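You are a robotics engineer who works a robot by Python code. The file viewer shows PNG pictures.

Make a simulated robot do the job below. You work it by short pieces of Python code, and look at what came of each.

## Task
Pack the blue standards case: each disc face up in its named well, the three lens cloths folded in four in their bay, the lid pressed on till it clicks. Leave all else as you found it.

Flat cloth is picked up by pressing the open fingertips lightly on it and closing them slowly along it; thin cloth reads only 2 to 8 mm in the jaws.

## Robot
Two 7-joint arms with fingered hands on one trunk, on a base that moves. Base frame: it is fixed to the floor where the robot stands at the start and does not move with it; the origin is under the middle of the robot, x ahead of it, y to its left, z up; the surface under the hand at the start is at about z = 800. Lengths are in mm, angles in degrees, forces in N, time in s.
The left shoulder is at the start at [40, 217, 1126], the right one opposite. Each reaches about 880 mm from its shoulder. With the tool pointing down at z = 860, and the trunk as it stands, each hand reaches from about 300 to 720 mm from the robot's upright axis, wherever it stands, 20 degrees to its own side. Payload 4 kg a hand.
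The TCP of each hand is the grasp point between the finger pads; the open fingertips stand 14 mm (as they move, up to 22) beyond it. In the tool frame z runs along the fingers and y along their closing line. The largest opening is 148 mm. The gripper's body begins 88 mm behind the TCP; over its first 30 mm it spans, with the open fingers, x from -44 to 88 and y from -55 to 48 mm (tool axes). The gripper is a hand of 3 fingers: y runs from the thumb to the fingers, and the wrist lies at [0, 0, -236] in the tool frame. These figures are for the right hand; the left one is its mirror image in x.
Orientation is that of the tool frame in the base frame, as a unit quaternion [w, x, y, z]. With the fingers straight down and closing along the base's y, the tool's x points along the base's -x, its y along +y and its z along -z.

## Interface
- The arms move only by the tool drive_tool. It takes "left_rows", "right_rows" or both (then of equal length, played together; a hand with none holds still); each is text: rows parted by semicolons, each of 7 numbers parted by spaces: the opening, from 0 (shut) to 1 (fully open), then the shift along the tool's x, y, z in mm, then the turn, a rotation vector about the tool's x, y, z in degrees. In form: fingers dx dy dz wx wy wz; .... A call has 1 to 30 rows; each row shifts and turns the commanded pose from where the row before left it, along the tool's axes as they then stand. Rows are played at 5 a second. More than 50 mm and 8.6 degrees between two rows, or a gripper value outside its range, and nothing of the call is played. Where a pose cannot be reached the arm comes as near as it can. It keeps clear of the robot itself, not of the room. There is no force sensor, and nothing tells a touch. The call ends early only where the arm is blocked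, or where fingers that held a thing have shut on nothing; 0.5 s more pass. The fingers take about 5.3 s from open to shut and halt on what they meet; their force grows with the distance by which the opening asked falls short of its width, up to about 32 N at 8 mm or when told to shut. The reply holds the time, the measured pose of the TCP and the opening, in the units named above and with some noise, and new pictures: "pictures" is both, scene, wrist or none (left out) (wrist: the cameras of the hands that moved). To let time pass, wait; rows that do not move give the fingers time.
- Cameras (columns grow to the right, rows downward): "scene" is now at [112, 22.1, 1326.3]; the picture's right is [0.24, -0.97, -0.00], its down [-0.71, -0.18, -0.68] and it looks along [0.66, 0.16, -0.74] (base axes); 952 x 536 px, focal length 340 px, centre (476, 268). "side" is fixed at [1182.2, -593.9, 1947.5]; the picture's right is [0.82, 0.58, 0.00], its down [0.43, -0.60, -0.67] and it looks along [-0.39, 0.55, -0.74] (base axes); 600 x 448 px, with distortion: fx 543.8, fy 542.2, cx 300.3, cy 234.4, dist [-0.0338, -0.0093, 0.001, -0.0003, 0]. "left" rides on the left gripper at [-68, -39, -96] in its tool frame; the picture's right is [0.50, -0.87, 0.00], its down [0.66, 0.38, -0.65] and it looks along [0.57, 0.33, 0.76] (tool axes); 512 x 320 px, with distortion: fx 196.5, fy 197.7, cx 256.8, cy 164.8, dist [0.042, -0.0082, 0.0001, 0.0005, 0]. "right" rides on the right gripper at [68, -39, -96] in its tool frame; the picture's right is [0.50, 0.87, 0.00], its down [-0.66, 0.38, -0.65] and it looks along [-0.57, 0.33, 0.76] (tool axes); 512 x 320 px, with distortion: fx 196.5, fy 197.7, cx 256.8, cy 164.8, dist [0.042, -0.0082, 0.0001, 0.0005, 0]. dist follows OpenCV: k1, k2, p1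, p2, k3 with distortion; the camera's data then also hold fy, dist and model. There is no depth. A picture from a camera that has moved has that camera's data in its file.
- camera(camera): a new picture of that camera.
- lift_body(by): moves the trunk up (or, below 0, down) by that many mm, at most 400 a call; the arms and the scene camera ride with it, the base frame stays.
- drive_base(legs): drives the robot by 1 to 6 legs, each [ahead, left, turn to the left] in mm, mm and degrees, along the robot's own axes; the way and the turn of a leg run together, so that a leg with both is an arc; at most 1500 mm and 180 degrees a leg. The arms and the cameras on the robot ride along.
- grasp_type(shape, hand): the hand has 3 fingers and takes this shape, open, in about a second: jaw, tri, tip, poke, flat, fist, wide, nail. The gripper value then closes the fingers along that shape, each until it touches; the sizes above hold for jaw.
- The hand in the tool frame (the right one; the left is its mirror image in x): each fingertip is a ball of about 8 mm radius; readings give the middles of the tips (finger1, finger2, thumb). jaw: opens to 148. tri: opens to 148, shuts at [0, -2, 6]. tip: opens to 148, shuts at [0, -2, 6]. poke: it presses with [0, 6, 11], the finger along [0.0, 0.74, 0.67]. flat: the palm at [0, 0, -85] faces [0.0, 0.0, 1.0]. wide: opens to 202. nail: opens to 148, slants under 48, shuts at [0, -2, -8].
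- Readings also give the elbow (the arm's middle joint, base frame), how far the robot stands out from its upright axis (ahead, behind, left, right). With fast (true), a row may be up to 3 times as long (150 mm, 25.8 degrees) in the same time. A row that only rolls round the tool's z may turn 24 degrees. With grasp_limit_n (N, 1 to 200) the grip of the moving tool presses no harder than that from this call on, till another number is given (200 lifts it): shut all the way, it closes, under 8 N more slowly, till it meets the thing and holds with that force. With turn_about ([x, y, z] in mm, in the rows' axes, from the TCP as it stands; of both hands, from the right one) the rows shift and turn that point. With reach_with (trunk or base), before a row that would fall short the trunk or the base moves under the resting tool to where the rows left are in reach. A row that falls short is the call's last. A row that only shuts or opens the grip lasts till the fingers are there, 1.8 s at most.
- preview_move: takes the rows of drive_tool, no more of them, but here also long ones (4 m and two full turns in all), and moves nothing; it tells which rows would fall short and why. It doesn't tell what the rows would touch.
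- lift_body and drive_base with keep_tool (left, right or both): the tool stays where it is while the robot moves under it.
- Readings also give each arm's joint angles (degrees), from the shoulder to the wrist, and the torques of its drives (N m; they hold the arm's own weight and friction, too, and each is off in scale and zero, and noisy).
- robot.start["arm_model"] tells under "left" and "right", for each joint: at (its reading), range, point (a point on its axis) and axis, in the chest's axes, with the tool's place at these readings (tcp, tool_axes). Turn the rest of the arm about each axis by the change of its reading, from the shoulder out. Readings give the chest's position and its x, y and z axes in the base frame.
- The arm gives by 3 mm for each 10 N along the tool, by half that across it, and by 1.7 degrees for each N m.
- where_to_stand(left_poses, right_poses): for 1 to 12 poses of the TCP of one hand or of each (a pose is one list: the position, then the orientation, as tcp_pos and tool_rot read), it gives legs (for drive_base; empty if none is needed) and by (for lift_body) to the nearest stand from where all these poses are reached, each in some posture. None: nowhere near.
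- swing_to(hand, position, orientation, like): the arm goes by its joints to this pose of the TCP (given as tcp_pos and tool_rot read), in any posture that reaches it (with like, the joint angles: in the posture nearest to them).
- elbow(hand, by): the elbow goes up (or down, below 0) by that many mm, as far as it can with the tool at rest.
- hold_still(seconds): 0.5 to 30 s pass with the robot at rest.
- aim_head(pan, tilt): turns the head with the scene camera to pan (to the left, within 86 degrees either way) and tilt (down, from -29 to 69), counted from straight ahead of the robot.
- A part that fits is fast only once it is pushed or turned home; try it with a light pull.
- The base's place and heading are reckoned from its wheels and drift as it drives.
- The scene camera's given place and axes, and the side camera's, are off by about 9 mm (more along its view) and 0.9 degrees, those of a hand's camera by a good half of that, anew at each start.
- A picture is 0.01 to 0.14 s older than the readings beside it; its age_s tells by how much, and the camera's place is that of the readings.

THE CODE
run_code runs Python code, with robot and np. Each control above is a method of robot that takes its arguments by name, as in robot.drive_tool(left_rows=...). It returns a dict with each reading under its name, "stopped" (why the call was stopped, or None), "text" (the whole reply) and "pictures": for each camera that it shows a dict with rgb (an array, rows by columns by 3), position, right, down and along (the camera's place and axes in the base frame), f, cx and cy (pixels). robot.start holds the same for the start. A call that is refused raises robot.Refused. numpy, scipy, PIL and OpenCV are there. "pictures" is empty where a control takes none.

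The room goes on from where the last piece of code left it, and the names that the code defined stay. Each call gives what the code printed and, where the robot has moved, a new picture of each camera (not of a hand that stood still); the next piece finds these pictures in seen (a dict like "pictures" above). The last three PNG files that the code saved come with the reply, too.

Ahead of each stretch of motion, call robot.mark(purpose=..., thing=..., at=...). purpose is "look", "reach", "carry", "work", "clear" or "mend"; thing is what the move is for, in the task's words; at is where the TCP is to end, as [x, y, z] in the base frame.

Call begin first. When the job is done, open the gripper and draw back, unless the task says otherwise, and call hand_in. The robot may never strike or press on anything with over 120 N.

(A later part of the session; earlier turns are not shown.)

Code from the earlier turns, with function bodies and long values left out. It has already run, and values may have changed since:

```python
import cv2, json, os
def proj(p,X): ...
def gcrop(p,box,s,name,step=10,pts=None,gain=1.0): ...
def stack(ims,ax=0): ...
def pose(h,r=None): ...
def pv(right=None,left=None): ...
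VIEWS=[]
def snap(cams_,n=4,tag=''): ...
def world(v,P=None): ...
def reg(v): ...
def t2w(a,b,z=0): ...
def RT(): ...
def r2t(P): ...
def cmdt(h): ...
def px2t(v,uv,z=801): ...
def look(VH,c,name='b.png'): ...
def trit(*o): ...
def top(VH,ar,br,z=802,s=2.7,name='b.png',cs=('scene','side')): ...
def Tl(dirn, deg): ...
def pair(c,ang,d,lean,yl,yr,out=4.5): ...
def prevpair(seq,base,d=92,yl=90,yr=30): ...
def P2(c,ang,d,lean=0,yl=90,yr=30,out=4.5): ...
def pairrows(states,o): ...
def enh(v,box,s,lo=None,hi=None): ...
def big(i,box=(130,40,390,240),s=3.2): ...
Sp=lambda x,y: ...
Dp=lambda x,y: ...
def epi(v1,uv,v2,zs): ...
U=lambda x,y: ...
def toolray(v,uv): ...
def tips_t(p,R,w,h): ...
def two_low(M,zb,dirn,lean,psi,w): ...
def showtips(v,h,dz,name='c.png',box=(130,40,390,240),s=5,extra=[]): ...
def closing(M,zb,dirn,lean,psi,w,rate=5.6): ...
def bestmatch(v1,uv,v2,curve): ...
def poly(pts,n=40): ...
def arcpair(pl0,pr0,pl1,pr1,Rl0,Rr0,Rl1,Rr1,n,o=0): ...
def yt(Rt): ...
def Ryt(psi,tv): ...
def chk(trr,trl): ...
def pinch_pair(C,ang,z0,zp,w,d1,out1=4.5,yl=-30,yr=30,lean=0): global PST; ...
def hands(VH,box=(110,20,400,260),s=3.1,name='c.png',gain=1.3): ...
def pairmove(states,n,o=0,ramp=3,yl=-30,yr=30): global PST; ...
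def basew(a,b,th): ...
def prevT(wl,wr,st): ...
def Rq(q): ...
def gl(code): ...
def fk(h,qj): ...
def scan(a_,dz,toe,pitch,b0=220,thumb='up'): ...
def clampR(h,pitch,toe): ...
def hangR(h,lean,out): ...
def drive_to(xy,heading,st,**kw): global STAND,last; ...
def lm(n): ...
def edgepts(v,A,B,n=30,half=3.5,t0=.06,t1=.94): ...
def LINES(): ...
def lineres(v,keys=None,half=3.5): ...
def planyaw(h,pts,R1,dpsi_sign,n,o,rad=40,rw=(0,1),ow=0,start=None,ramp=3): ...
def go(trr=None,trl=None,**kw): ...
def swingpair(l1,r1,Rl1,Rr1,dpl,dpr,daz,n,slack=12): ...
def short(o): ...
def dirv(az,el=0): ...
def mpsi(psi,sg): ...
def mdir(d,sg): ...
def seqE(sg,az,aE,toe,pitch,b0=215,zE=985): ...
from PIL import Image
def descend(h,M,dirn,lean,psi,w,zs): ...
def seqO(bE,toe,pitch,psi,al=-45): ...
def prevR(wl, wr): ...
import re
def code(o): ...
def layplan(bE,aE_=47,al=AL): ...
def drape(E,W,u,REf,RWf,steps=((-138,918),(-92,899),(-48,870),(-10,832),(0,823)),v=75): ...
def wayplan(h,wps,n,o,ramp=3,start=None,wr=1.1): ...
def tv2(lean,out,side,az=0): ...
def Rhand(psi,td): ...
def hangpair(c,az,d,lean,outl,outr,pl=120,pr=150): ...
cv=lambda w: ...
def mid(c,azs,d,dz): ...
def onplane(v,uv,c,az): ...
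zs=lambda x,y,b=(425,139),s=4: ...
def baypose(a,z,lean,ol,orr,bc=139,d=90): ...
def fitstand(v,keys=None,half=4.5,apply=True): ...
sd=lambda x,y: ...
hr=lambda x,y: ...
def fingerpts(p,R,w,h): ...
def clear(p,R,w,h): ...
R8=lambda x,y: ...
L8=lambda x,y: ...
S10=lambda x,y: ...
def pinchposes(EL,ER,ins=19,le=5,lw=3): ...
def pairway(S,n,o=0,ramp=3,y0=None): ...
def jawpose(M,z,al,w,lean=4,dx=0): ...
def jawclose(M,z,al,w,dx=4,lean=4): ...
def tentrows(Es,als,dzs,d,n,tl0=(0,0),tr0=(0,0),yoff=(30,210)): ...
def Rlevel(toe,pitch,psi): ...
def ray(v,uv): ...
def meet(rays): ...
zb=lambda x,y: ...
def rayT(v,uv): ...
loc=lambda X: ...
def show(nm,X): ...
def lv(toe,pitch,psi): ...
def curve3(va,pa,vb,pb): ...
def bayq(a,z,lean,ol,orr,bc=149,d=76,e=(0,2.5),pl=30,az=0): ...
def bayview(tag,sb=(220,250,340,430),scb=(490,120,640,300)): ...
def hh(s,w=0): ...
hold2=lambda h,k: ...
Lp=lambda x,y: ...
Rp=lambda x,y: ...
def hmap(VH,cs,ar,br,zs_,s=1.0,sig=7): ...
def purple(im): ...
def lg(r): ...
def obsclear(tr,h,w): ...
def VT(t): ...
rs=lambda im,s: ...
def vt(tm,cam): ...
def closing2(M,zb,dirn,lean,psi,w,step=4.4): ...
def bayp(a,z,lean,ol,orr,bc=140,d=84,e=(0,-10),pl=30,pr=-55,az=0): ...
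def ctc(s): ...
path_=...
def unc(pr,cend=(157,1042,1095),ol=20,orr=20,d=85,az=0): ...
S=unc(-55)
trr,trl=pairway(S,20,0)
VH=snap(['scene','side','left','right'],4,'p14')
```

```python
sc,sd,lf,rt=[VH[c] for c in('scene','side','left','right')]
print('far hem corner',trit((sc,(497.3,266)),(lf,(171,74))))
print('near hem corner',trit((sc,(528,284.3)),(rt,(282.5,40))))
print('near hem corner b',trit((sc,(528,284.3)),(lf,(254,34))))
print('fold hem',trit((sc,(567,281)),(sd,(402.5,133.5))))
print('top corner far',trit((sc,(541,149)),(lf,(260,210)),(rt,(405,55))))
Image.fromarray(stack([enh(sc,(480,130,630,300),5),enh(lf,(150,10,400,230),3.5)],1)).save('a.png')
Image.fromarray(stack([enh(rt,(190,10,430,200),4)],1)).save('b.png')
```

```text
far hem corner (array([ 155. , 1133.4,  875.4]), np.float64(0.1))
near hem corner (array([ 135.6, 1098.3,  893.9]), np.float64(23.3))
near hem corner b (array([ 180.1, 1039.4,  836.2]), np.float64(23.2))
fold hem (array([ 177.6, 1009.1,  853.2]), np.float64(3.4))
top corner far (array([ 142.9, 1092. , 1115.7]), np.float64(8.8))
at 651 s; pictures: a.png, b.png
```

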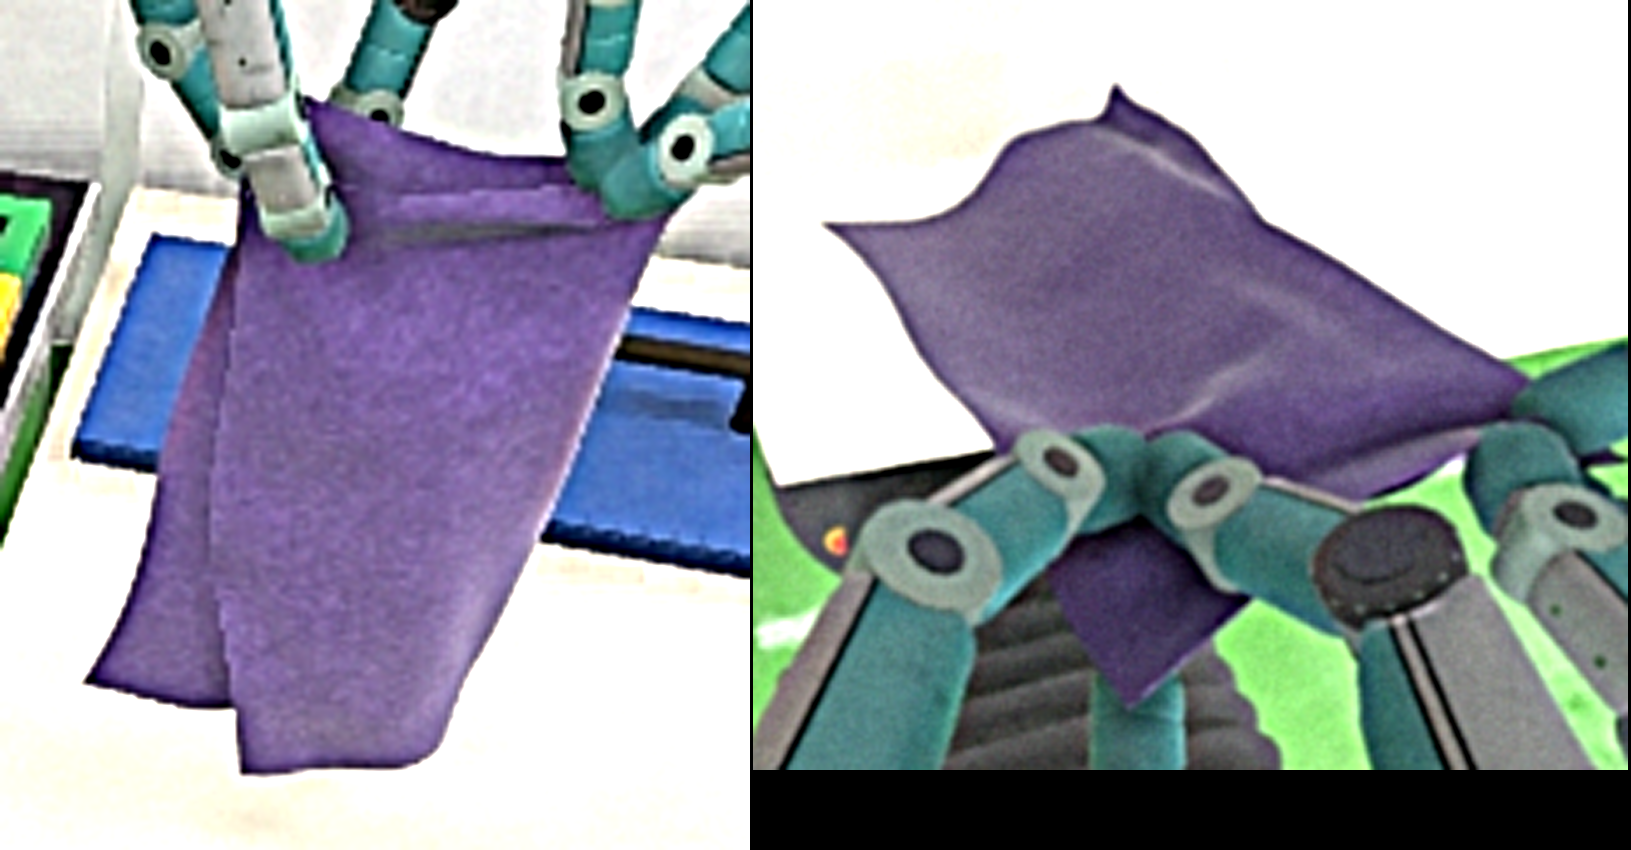

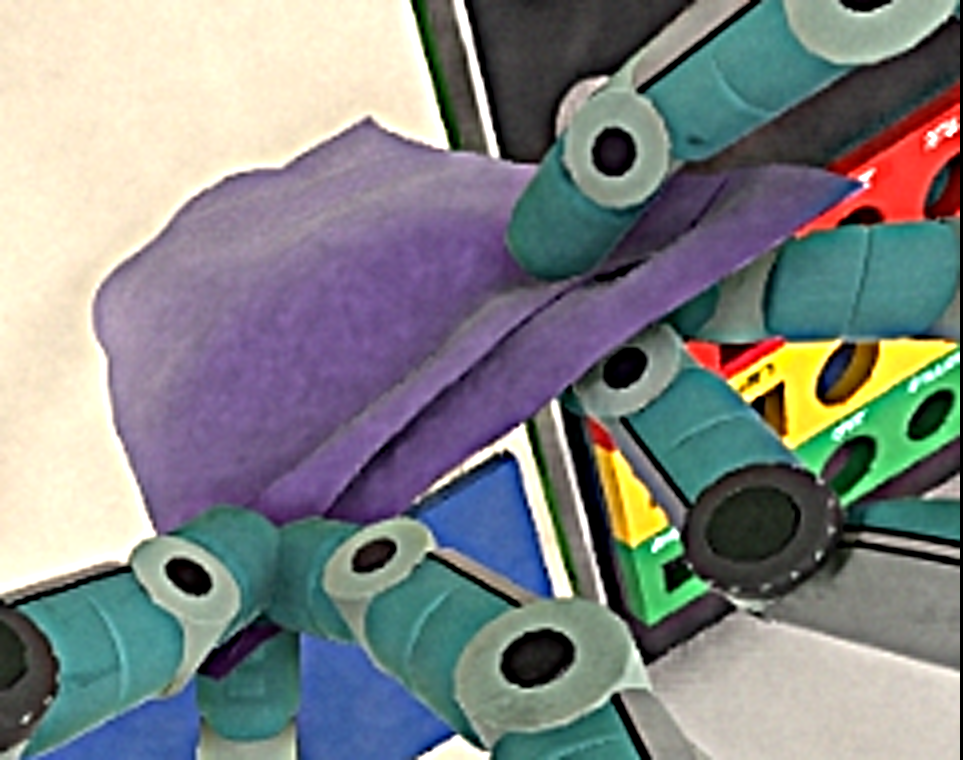

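```python
def pj(v,p): return np.round(proj(world(reg(v)),t2w(*p)[None])[0],1)
print('far corner in rt,side',pj(rt,(155,1133.4,875.4)),pj(sd,(155,1133.4,875.4)))
for z in(880,870,860,850,840,830,820):
    p=np.r_[px2t(sc,(528,284.3),z)[0],z] if np.ndim(px2t(sc,(528,284.3),z))>1 else np.r_[px2t(sc,(528,284.3),z)[:2],z]
    print(np.round(p),pj(lf,p),pj(rt,p),pj(sd,p))
print(trit((lf,(254,34)),(sc,(567,280))))
gcrop(sd,(380,50,440,145),9,'a.png',gain=1.3)
```

```text
far corner in rt,side [280.1  39.4] [416.3 109. ]
[ 121. 1073.  880.] [219.4  95.7] [236.2  36.8] [397.8 111.9]
[ 130. 1073.  870.] [217.4  87.5] [237.7  43.4] [399.7 115.4]
[ 138. 1073.  860.] [215.3  79.3] [239.   49.5] [401.5 119. ]
[ 147. 1073.  850.] [213.3  71.2] [240.2  55. ] [403.3 122.5]
[ 156. 1073.  840.] [211.3  63.1] [241.2  60.1] [405.1 126. ]
[ 165. 1073.  830.] [209.3  55. ] [242.2  64.7] [406.9 129.5]
[ 174. 1073.  820.] [207.3  47. ] [243.2  69.1] [408.7 133. ]
(array([ 190. , 1001.8,  835. ]), np.float64(0.2))
at 651 s; pictures: a.png
```

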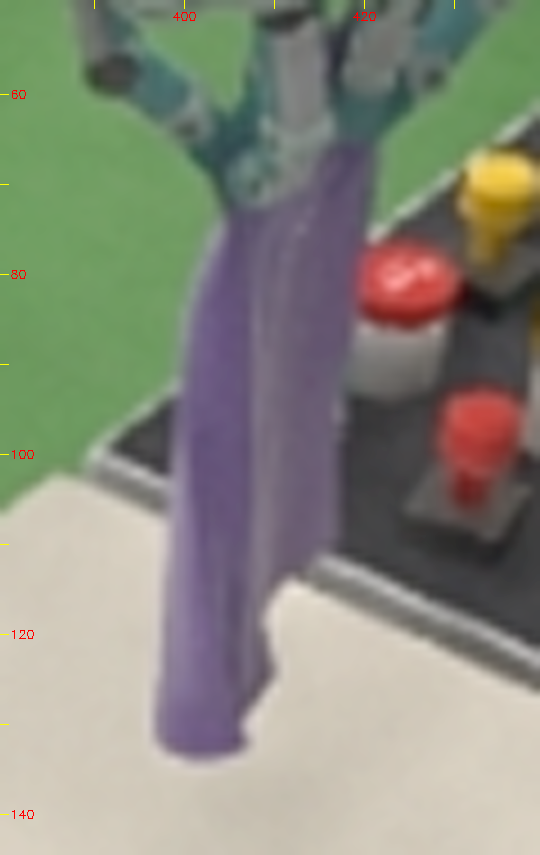

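```python
print([(t,[v['cam'] for v in VIEWS if v['tag']==t]) for t in dict.fromkeys(v['tag'] for v in VIEWS) if t.startswith('p')])
ims=[]
for t in('p9','p10','p11'):
    V=VT(t); rd=V['scene']['read']; print(t,r2t(np.array(rd['left_tcp_pos'])).round(),r2t(np.array(rd['right_tcp_pos'])).round())
    ims.append(enh(V['scene'],(530,150,690,320),3.4))
Image.fromarray(stack(ims,1)).save('a.png')
ims=[enh(VT(t)['side'],(355,40,430,160),6) for t in('p9','p10','p11')]
Image.fromarray(stack(ims,1)).save('b.png')
ims=[cv2.resize(VT(t)['left']['rgb'],None,fx=1.5,fy=1.5,interpolation=cv2.INTER_CUBIC) for t in('p9','p10')]
Image.fromarray(stack(ims,1)).save('c.png')
```

```text
[('purple_open', ['right']), ('purple_grip', ['right']), ('purple_pre', ['right']), ('purple_in', ['right']), ('purple_rel', ['right']), ('p1', ['scene', 'side', 'left', 'right']), ('p2', ['scene', 'side', 'left', 'right']), ('p3', ['scene', 'side', 'left', 'right']), ('p4', ['scene', 'side', 'left', 'right']), ('p5', ['scene', 'side', 'left', 'right']), ('p6', ['scene', 'side', 'left', 'right']), ('p7', ['scene', 'side', 'left', 'right']), ('p8', ['scene', 'side', 'left', 'right']), ('p9', ['scene', 'side', 'left', 'right']), ('p10', ['scene', 'side', 'left', 'right']), ('p11', ['scene', 'side', 'left', 'right']), ('p12', ['scene', 'side', 'left', 'right']), ('p13', ['scene', 'side', 'left', 'right']), ('p14', ['scene', 'side', 'left', 'right'])]
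p9 [ 108. 1056. 1044.] [ 120.  961. 1134.]
p10 [ 108. 1056. 1044.] [ 120.  961. 1134.]
p11 [ 108.  980. 1049.] [ 120.  961. 1135.]
at 651 s; pictures: a.png, b.png, c.png
```

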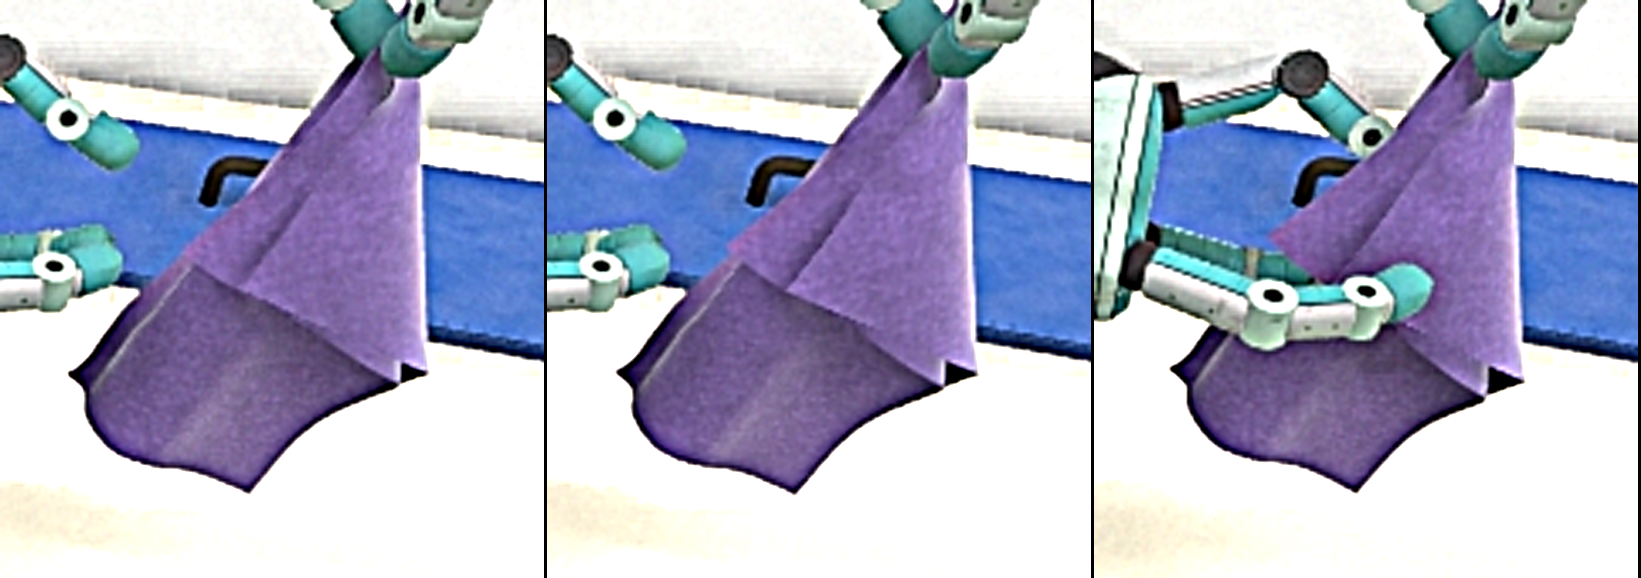

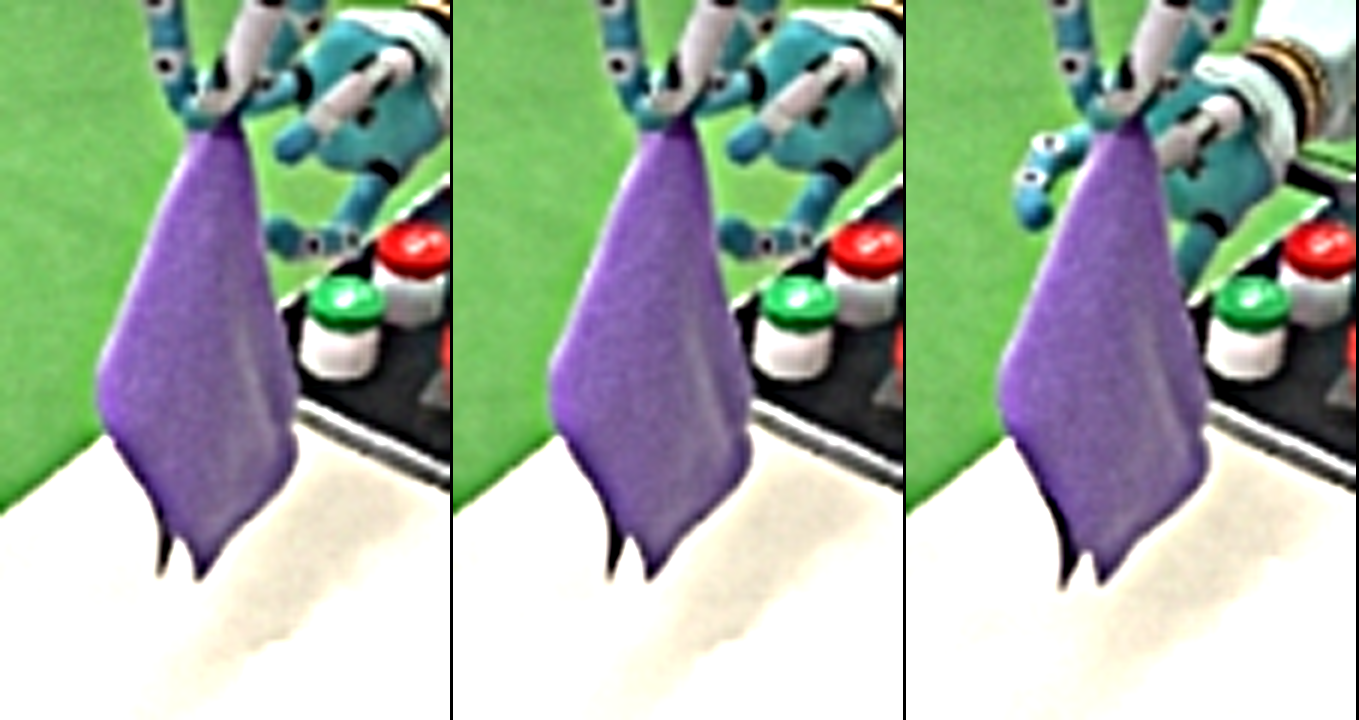

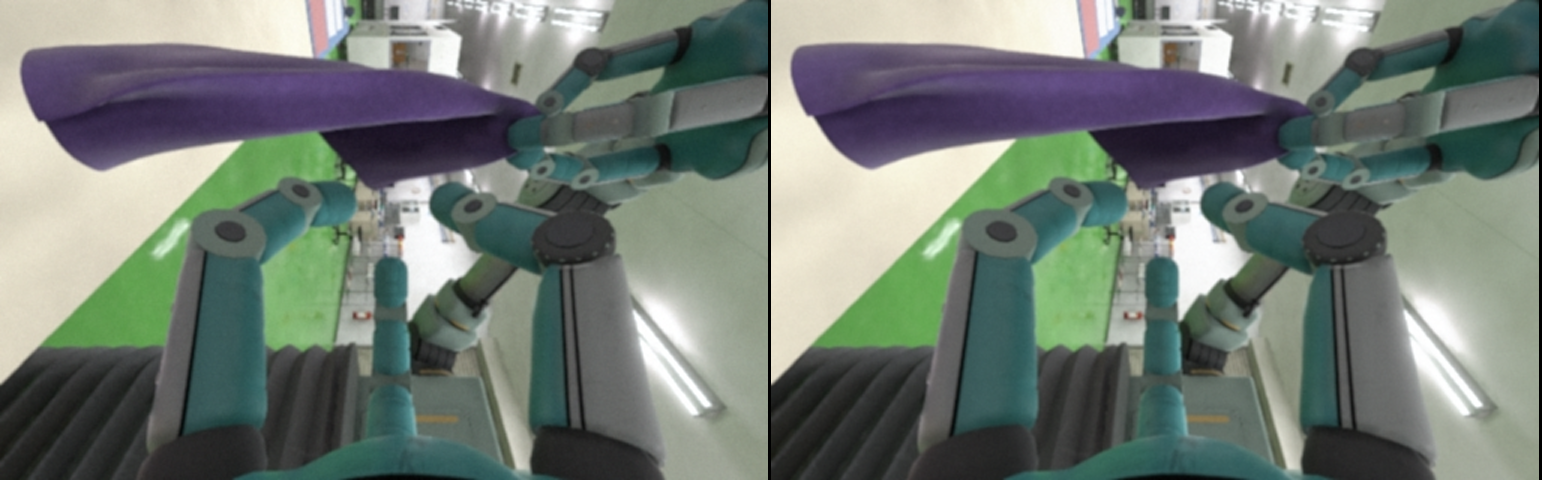

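```python
ims=[]
for t in('p1','p2','p3','p4','p5','p6','p7','p8'):
    V=VT(t); rd=V['scene']['read']
    o=[t,rd['time']]
    for h in('left','right'):
        p,R=pose(h,rd); ps,tv=yt(RT().T@R); o+=[r2t(p).round(),round(ps),np.round(tv),rd[h+'_grip_width']]
    print(*o)
    ims.append(cv2.resize(V['scene']['rgb'][130:400,440:740],None,fx=1.5,fy=1.5,interpolation=cv2.INTER_CUBIC))
Image.fromarray(stack([stack(ims[:4],1),stack(ims[4:],1)],0)).save('a.jpg'); Image.open('a.jpg').quantize(128).save('a.png')
```

```text
p1 581.8 [ 195. 1120.  975.] 36 [-27.  24.] 24.1 [207. 991. 975.] 156 [-22. -20.] 23.0
p2 586.6 [ 157. 1178.  823.] -60 [-0. -3.] 63.8 [155. 927. 823.] 120 [0. 4.] 64.4
p3 594.3 [ 158. 1162.  817.] -60 [-0. -3.] 0.0 [156. 942. 817.] 120 [0. 4.] 0.0
p4 596.8 [ 147. 1162.  837.] -60 [-0. -3.] 34.7 [155. 940. 861.] 120 [0. 4.] 0.0
p5 602.1 [ 151. 1146.  814.] -60 [-0. -3.] 12.0 [155. 940. 861.] 120 [0. 4.] 0.0
p6 602.1 [ 151. 1146.  814.] -60 [-0. -3.] 12.0 [155. 940. 861.] 120 [0. 4.] 0.0
p7 615.9 [ 138. 1125. 1020.] 30 [ 0. 78.] 61.3 [ 132.  951. 1262.] 120 [-0. 12.] 0.0
p8 615.9 [ 138. 1125. 1020.] 30 [ 0. 78.] 61.3 [ 132.  951. 1262.] 120 [-0. 12.] 0.0
at 651 s; pictures: a.png
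```

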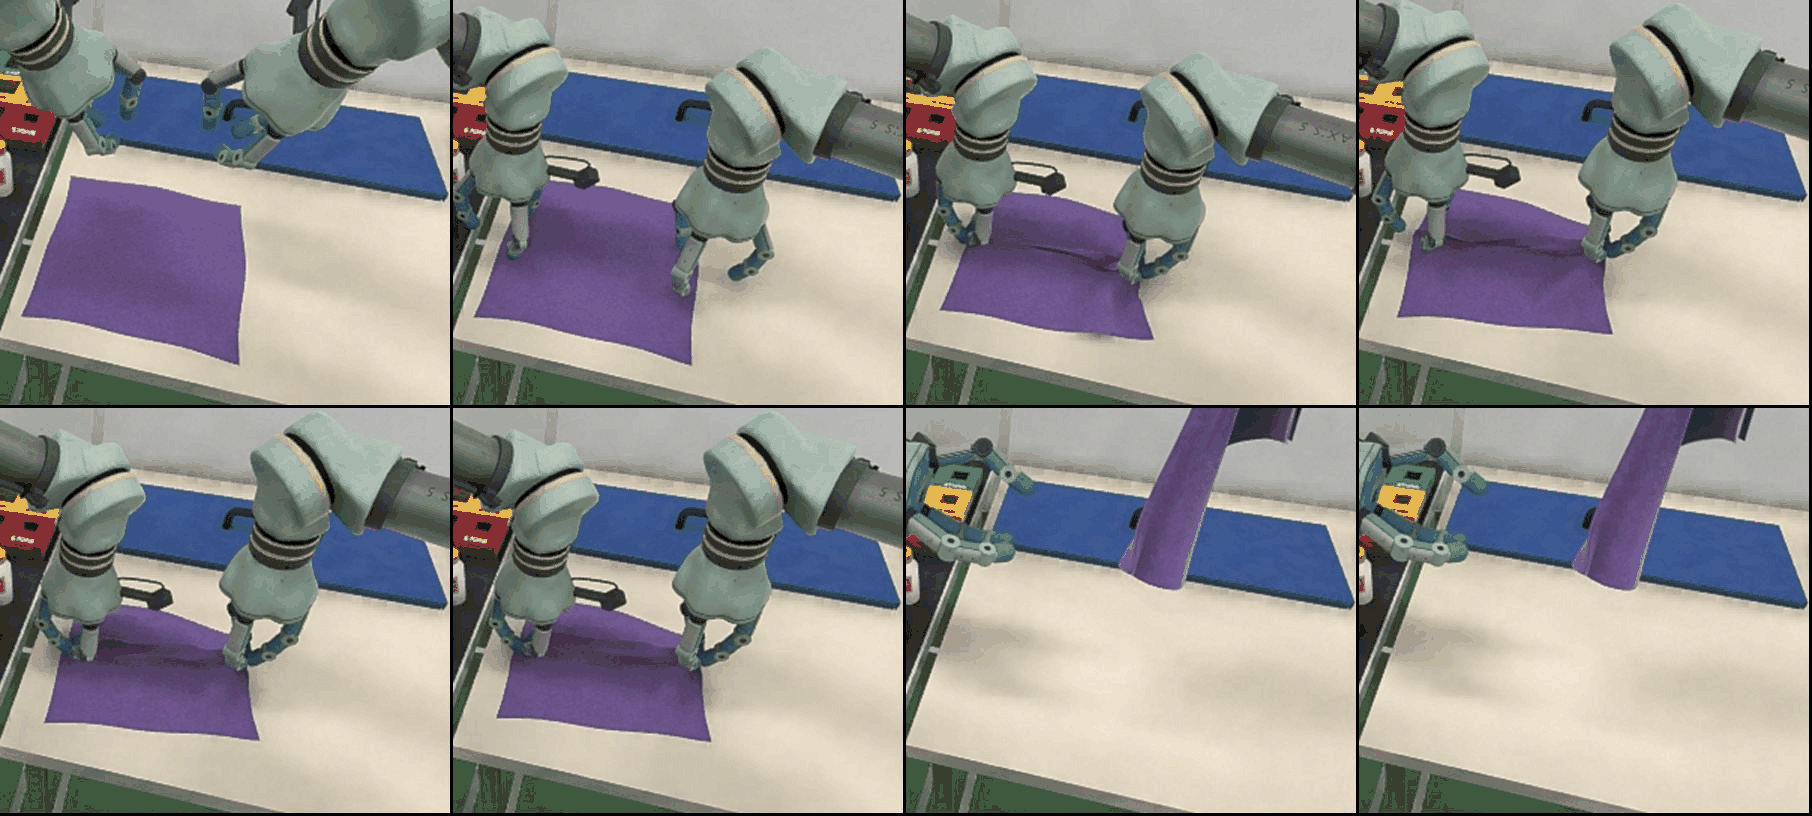

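```python
tags=list(dict.fromkeys(v['tag'] for v in VIEWS))
for t in tags:
    V=VT(t)
    if 'scene' in V and 'left' in V:
        rd=V['scene']['read']
        try:
            pl=np.array(rd['left_tcp_pos']); pr_=np.array(rd['right_tcp_pos'])
            if rd['left_grip_width']<4 and rd['right_grip_width']<4 and pl[2]>1000: print(t,rd['time'],pl.round(),pr_.round(),rd['robot x, y, heading'])
        except Exception as e: pass
```

```text
teal_hang 156.6 [ 670.  328. 1048.] [ 652.  134. 1048.] [66.9, 279.5, -4.8]
redoG 231.9 [ 515.   44. 1078.] [ 497. -155. 1079.] [135.4, -24.5, -11.3]
redoH 231.9 [ 515.   44. 1078.] [ 497. -155. 1079.] [135.4, -24.5, -11.3]
redoZ 328.3 [ 372.   44. 1078.] [ 584.   26. 1078.] [-69.4, 14.0, -5.2]
redo2A 328.3 [ 372.   44. 1078.] [ 584.   26. 1078.] [-69.4, 14.0, -5.2]
k1 340.7 [ 458.   96. 1076.] [ 666.   77. 1079.] [5.1, 4.2, -5.4]
k13 402.0 [ 548.   -3. 1079.] [ 548.  -91. 1079.] [5.1, 4.2, -5.5]
k15 407.7 [ 671.  -78. 1079.] [ 662. -166. 1079.] [130.0, -18.8, -10.9]
k18 425.5 [ 763.  -96. 1061.] [ 754. -182. 1058.] [129.9, -18.8, -10.9]
n8 524.5 [ 589.  466. 1040.] [ 556.  432. 1074.] [53.8, 562.4, -5.6]
n9 529.7 [ 595.  547. 1080.] [ 596.  473. 1079.] [53.8, 562.4, -5.6]
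n10 534.0 [ 673.  -98. 1080.] [ 667. -173. 1079.] [142.4, -26.5, -11.5]
n11 539.4 [ 770.  -97. 1070.] [ 764. -172. 1066.] [142.4, -26.5, -11.4]
n12 542.5 [ 833. -104. 1012.] [ 826. -179. 1009.] [142.4, -26.5, -11.4]
n13 542.5 [ 833. -104. 1012.] [ 826. -179. 1009.] [142.4, -26.5, -11.4]
n14 545.5 [ 766.  -92. 1075.] [ 758. -166. 1070.] [142.4, -26.5, -11.4]
n15 545.5 [ 766.  -92. 1075.] [ 758. -166. 1070.] [142.4, -26.5, -11.4]
n16 548.9 [ 793. -101. 1012.] [ 784. -175. 1008.] [142.4, -26.5, -11.4]
n21 561.7 [ 825. -109. 1013.] [ 819. -184. 1013.] [142.4, -26.5, -11.4]
n22 561.7 [ 825. -109. 1013.] [ 819. -184. 1013.] [142.4, -26.5, -11.4]
n23 564.4 [ 768.  -91. 1075.] [ 762. -166. 1070.] [142.4, -26.5, -11.4]
p13 646.2 [ 568.  722. 1048.] [ 583.  703. 1134.] [90.7, 850.7, -5.8]
p14 650.9 [ 632.  821. 1086.] [ 623.  738. 1104.] [90.7, 850.7, -5.8]
at 651 s; pictures: none, as the robot has not moved
```

```python
ims=[]
for t in('k13','n9','p14'):
    V=VT(t); v=V['scene']; rd=v['read']; c=(np.array(rd['left_tcp_pos'])+rd['right_tcp_pos'])/2-[0,0,110]
    u,w=np.round(proj(v,c[None])[0]).astype(int); print(t,u,w)
    ims.append(enh(v,(u-75,max(w-100,0),u+75,w+80),3.6))
Image.fromarray(stack(ims,1)).save('a.png')
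ims=[cv2.resize(VT(t)[c]['rgb'][0:230,110:400],None,fx=1.8,fy=1.8,interpolation=cv2.INTER_CUBIC) for c in('left','right') for t in('k13','n9','p14')]
Image.fromarray(stack([stack(ims[:3],1),stack(ims[3:],1)],0)).quantize(200).save('b.png')
```

```text
k13 556 227
n9 556 228
p14 564 219
at 651 s; pictures: a.png, b.png
```

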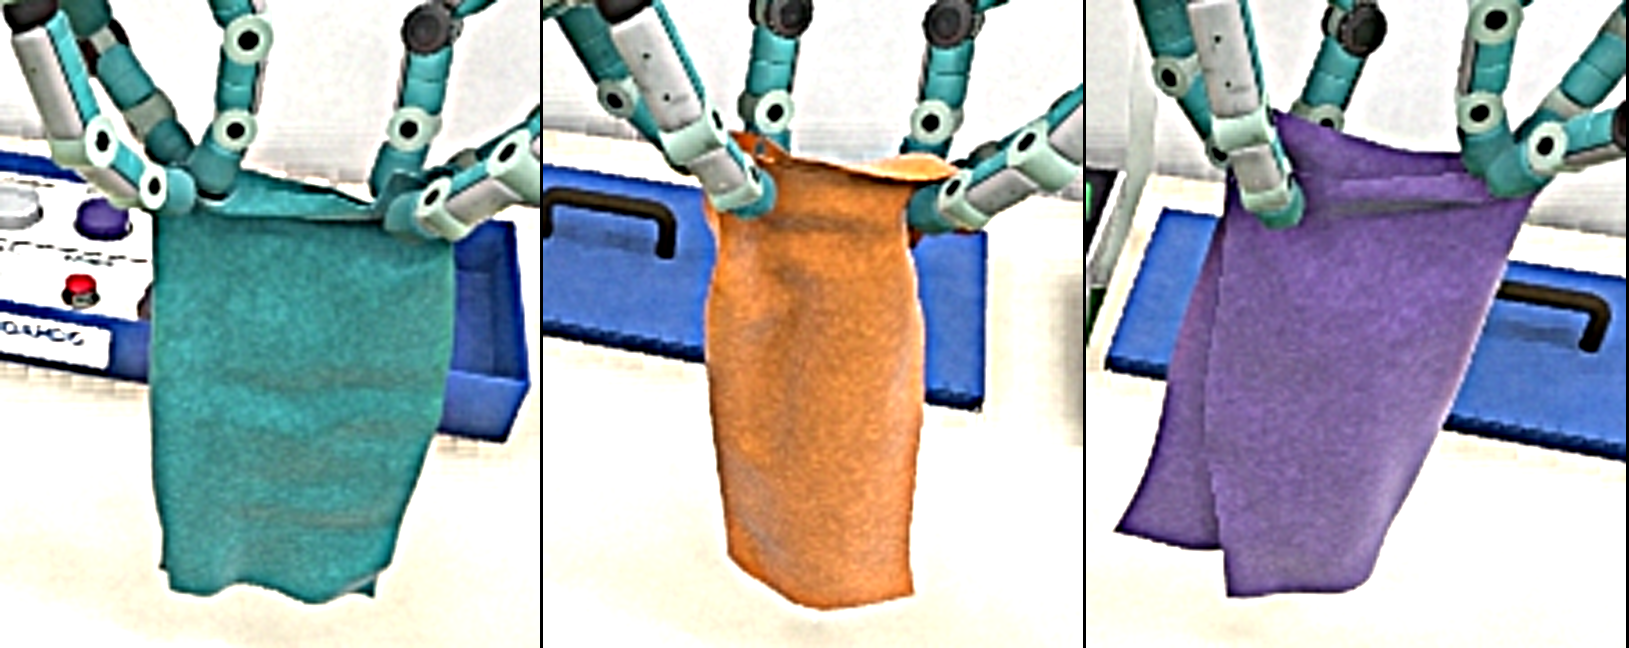

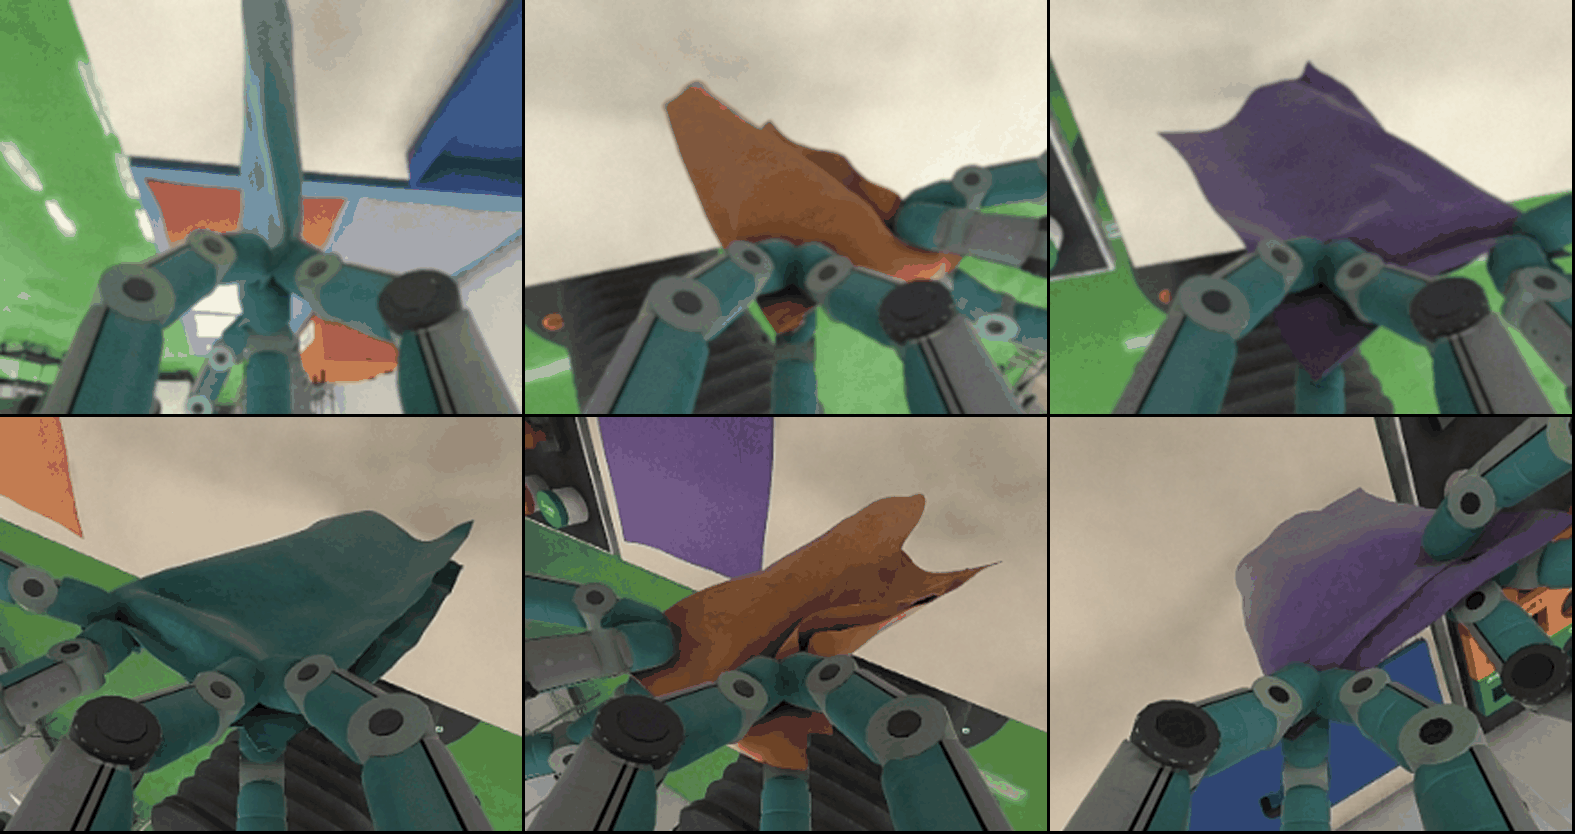

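```python
V=VT('p7')
Image.fromarray(stack([cv2.resize(V['scene']['rgb'][20:270,560:760],None,fx=3.4,fy=3.4,interpolation=cv2.INTER_CUBIC),cv2.resize(V['side']['rgb'][0:130,360:450],None,fx=6.5,fy=6.5,interpolation=cv2.INTER_CUBIC)],1)).save('a.png')
Image.fromarray(stack([cv2.resize(V[c]['rgb'],None,fx=1.6,fy=1.6,interpolation=cv2.INTER_CUBIC) for c in('left','right')],1)).save('b.png')
V=VT('p10')
Image.fromarray(stack([cv2.resize(V[c]['rgb'],None,fx=1.6,fy=1.6,interpolation=cv2.INTER_CUBIC) for c in('left','right')],1)).save('c.png')
```

```text
at 651 s; pictures: a.png, b.png, c.png
```

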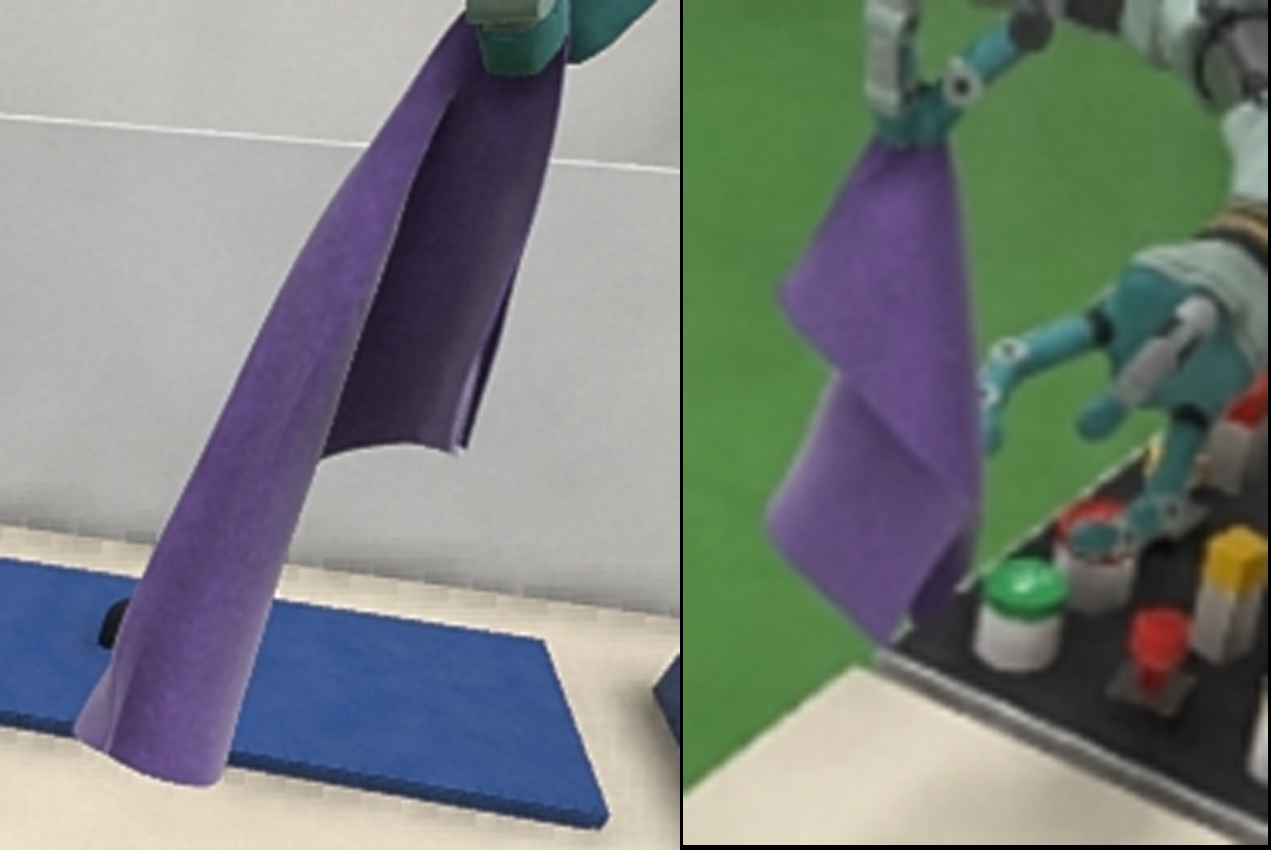

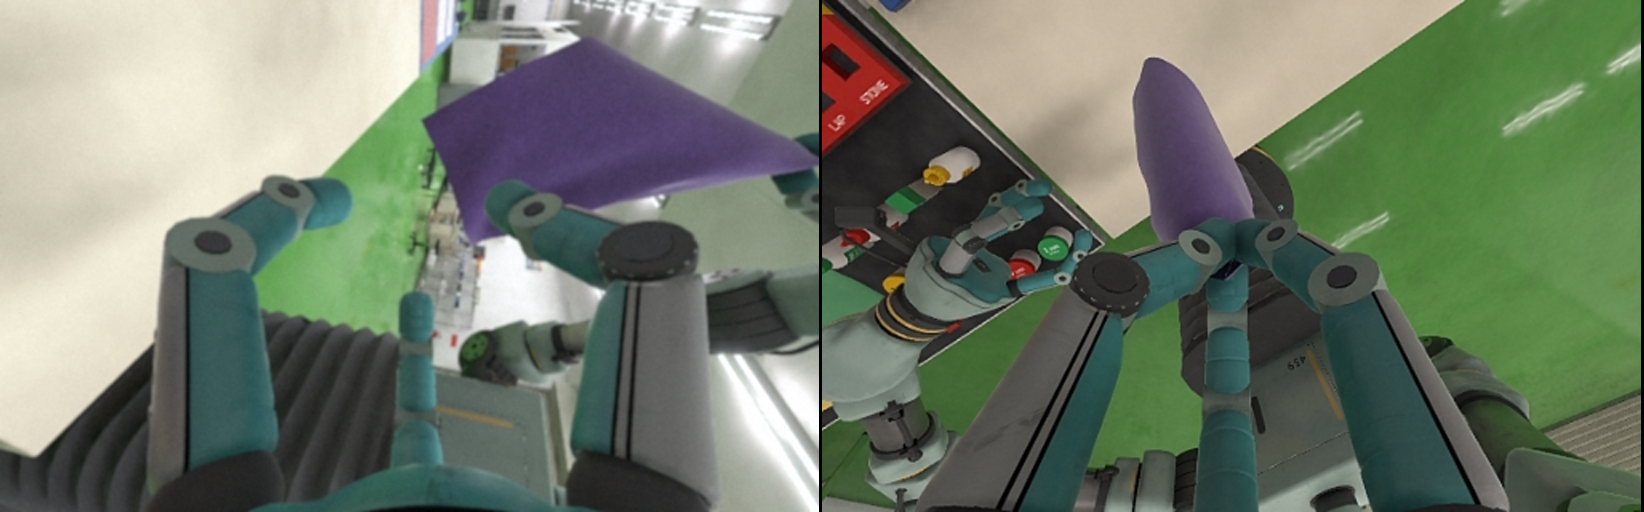

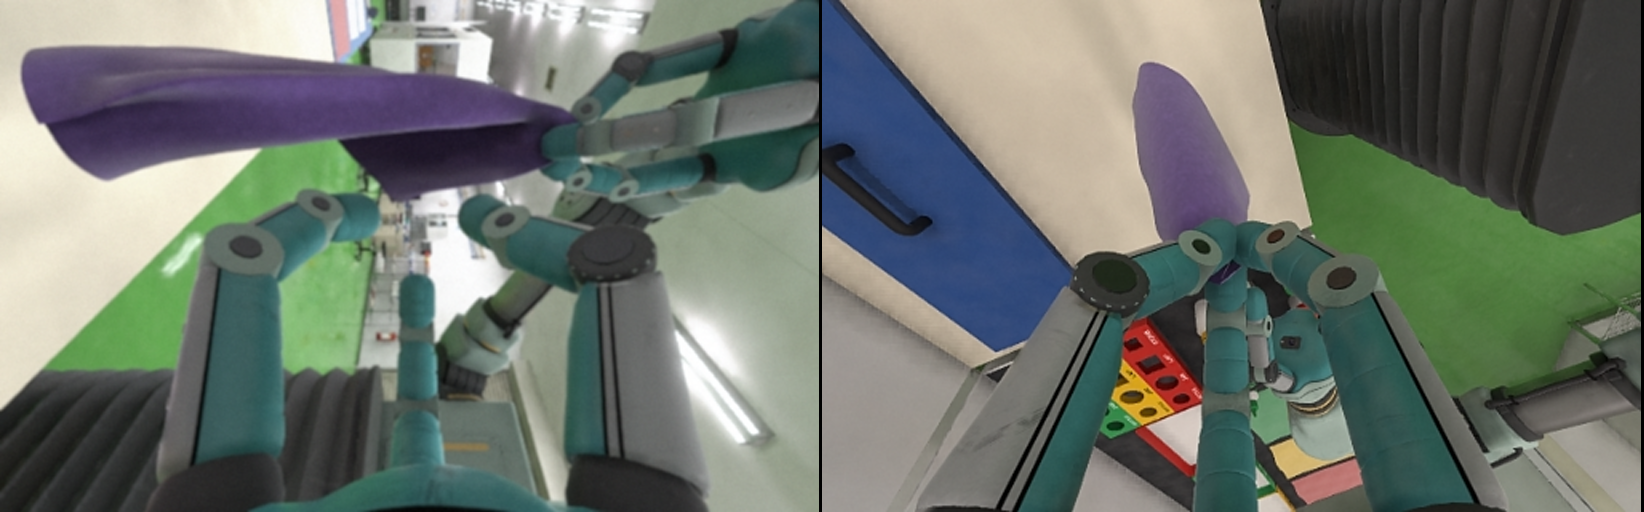

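```python
def info(t):
    V=VT(t); v=V.get('scene') or list(V.values())[0]; rd=v['read']; o=[t,rd['time']]
    for h in('left','right'):
        p,R=pose(h,rd); ps,tv=yt(R); o+=[p.round(),round(ps),np.round(tv),rd[h+'_grip_width']]
    print(*o)
T_=[t for t in tags if re.fullmatch(r'k(\d|1[0-3])|n[1-9]',t)]
ims=[]
for t in T_:
    info(t); V=VT(t)
    if 'scene' in V:
        v=V['scene']; rd=v['read']; c=np.array(rd['left_tcp_pos'])-[0,20,80]
        u,w=np.round(proj(v,c[None])[0]).astype(int); u=int(np.clip(u,100,850)); w=int(np.clip(w,100,430))
        im=np.ascontiguousarray(cv2.resize(v['rgb'][w-100:w+100,u-100:u+100],None,fx=1.5,fy=1.5,interpolation=cv2.INTER_CUBIC)); cv2.putText(im,t,(5,20),0,.7,(255,0,0),2); ims.append(im)
print(len(ims))
while len(ims)%6: ims.append(ims[-1]*0)
Image.fromarray(stack([stack(ims[i:i+6],1) for i in range(0,len(ims),6)],0)).quantize(160).save('a.png')
```

```text
k0 333.0 [368. -90. 922.] -5 [-5.  7.] 0.0 [ 576. -109.  928.] 175 [-14.  -8.] 0.0
k1 340.7 [ 458.   96. 1076.] -5 [-5.  6.] 0.0 [ 666.   77. 1079.] 175 [-19. -11.] 0.0
k2 346.6 [ 434. -172.  822.] -6 [ -5. -11.] 0.0 [ 642. -190.  825.] 175 [-18. -16.] 0.0
k3 351.6 [426. -92. 900.] 25 [0. 0.] 50.1 [634. -91. 899.] 85 [-12.   1.] 50.1
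k4 354.0 [409. -89. 821.] 31 [ 1. -0.] 50.1 [648. -87. 823.] 91 [-12.  -0.] 50.1
k5 359.4 [421. -89. 816.] 31 [1. 0.] 1.1 [635. -87. 818.] 91 [-12.  -0.] 0.0
k6 363.6 [465. -46. 962.] 43 [-1.  6.] 1.1 [671.   2. 957.] 102 [-17.  -3.] 0.0
k7 367.5 [502. -54. 962.] 40 [-4. 14.] 1.1 [664. -64. 829.] 90 [-17. -10.] 0.0
k8 372.0 [334. -64. 942.] -17 [ 0. -0.] 0.8 [ 477. -219.  942.] 43 [-6. -2.] 0.0
k9 376.7 [441.  35. 823.] -17 [11. 10.] 0.8 [ 583. -120.  823.] 43 [4. 9.] 0.0
k10 383.7 [441.  34. 823.] -17 [11. 10.] 0.8 [341. -63. 814.] -158 [-48. -62.] 49.0
k11 389.5 [441.  34. 823.] -17 [11. 10.] 0.8 [373. -20. 808.] -158 [-48. -62.] 0.0
k12 395.1 [479.  18. 915.] 18 [11. 18.] 0.8 [422. -48. 906.] -173 [-25. -55.] 0.0
k13 402.0 [ 548.   -3. 1079.] 121 [-0. 28.] 0.6 [ 548.  -91. 1079.] 151 [  1. -32.] 0.0
n1 502.9 [562. 531. 900.] 15 [ 5. 52.] 0.8 [ 557.  443. 1090.] 145 [ -3. -35.] 0.0
n2 506.9 [566. 592. 965.] 25 [ 7. 75.] 41.4 [ 557.  443. 1090.] 145 [ -3. -35.] 0.0
n3 512.3 [566. 592. 965.] 25 [ 7. 75.] 41.4 [ 556.  433. 1075.] 115 [0. 2.] 0.0
n4 512.3 [566. 592. 965.] 25 [ 7. 75.] 41.4 [ 556.  433. 1075.] 115 [0. 2.] 0.0
n5 517.1 [ 615.  529. 1040.] 24 [ 8. 86.] 54.9 [ 556.  433. 1074.] 25 [2. 0.] 0.0
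n6 517.1 [ 615.  529. 1040.] 24 [ 8. 86.] 54.9 [ 556.  433. 1074.] 25 [2. 0.] 0.0
n7 519.9 [ 592.  468. 1041.] 35 [-7. 85.] 54.9 [ 556.  432. 1074.] 25 [2. 0.] 0.0
n8 524.5 [ 589.  466. 1040.] 35 [-7. 85.] 0.0 [ 556.  432. 1074.] 25 [ 2. -0.] 0.0
n9 529.7 [ 595.  547. 1080.] 31 [-0. 32.] 0.0 [ 596.  473. 1079.] 151 [  0. -32.] 0.0
22
at 651 s; pictures: a.png
```

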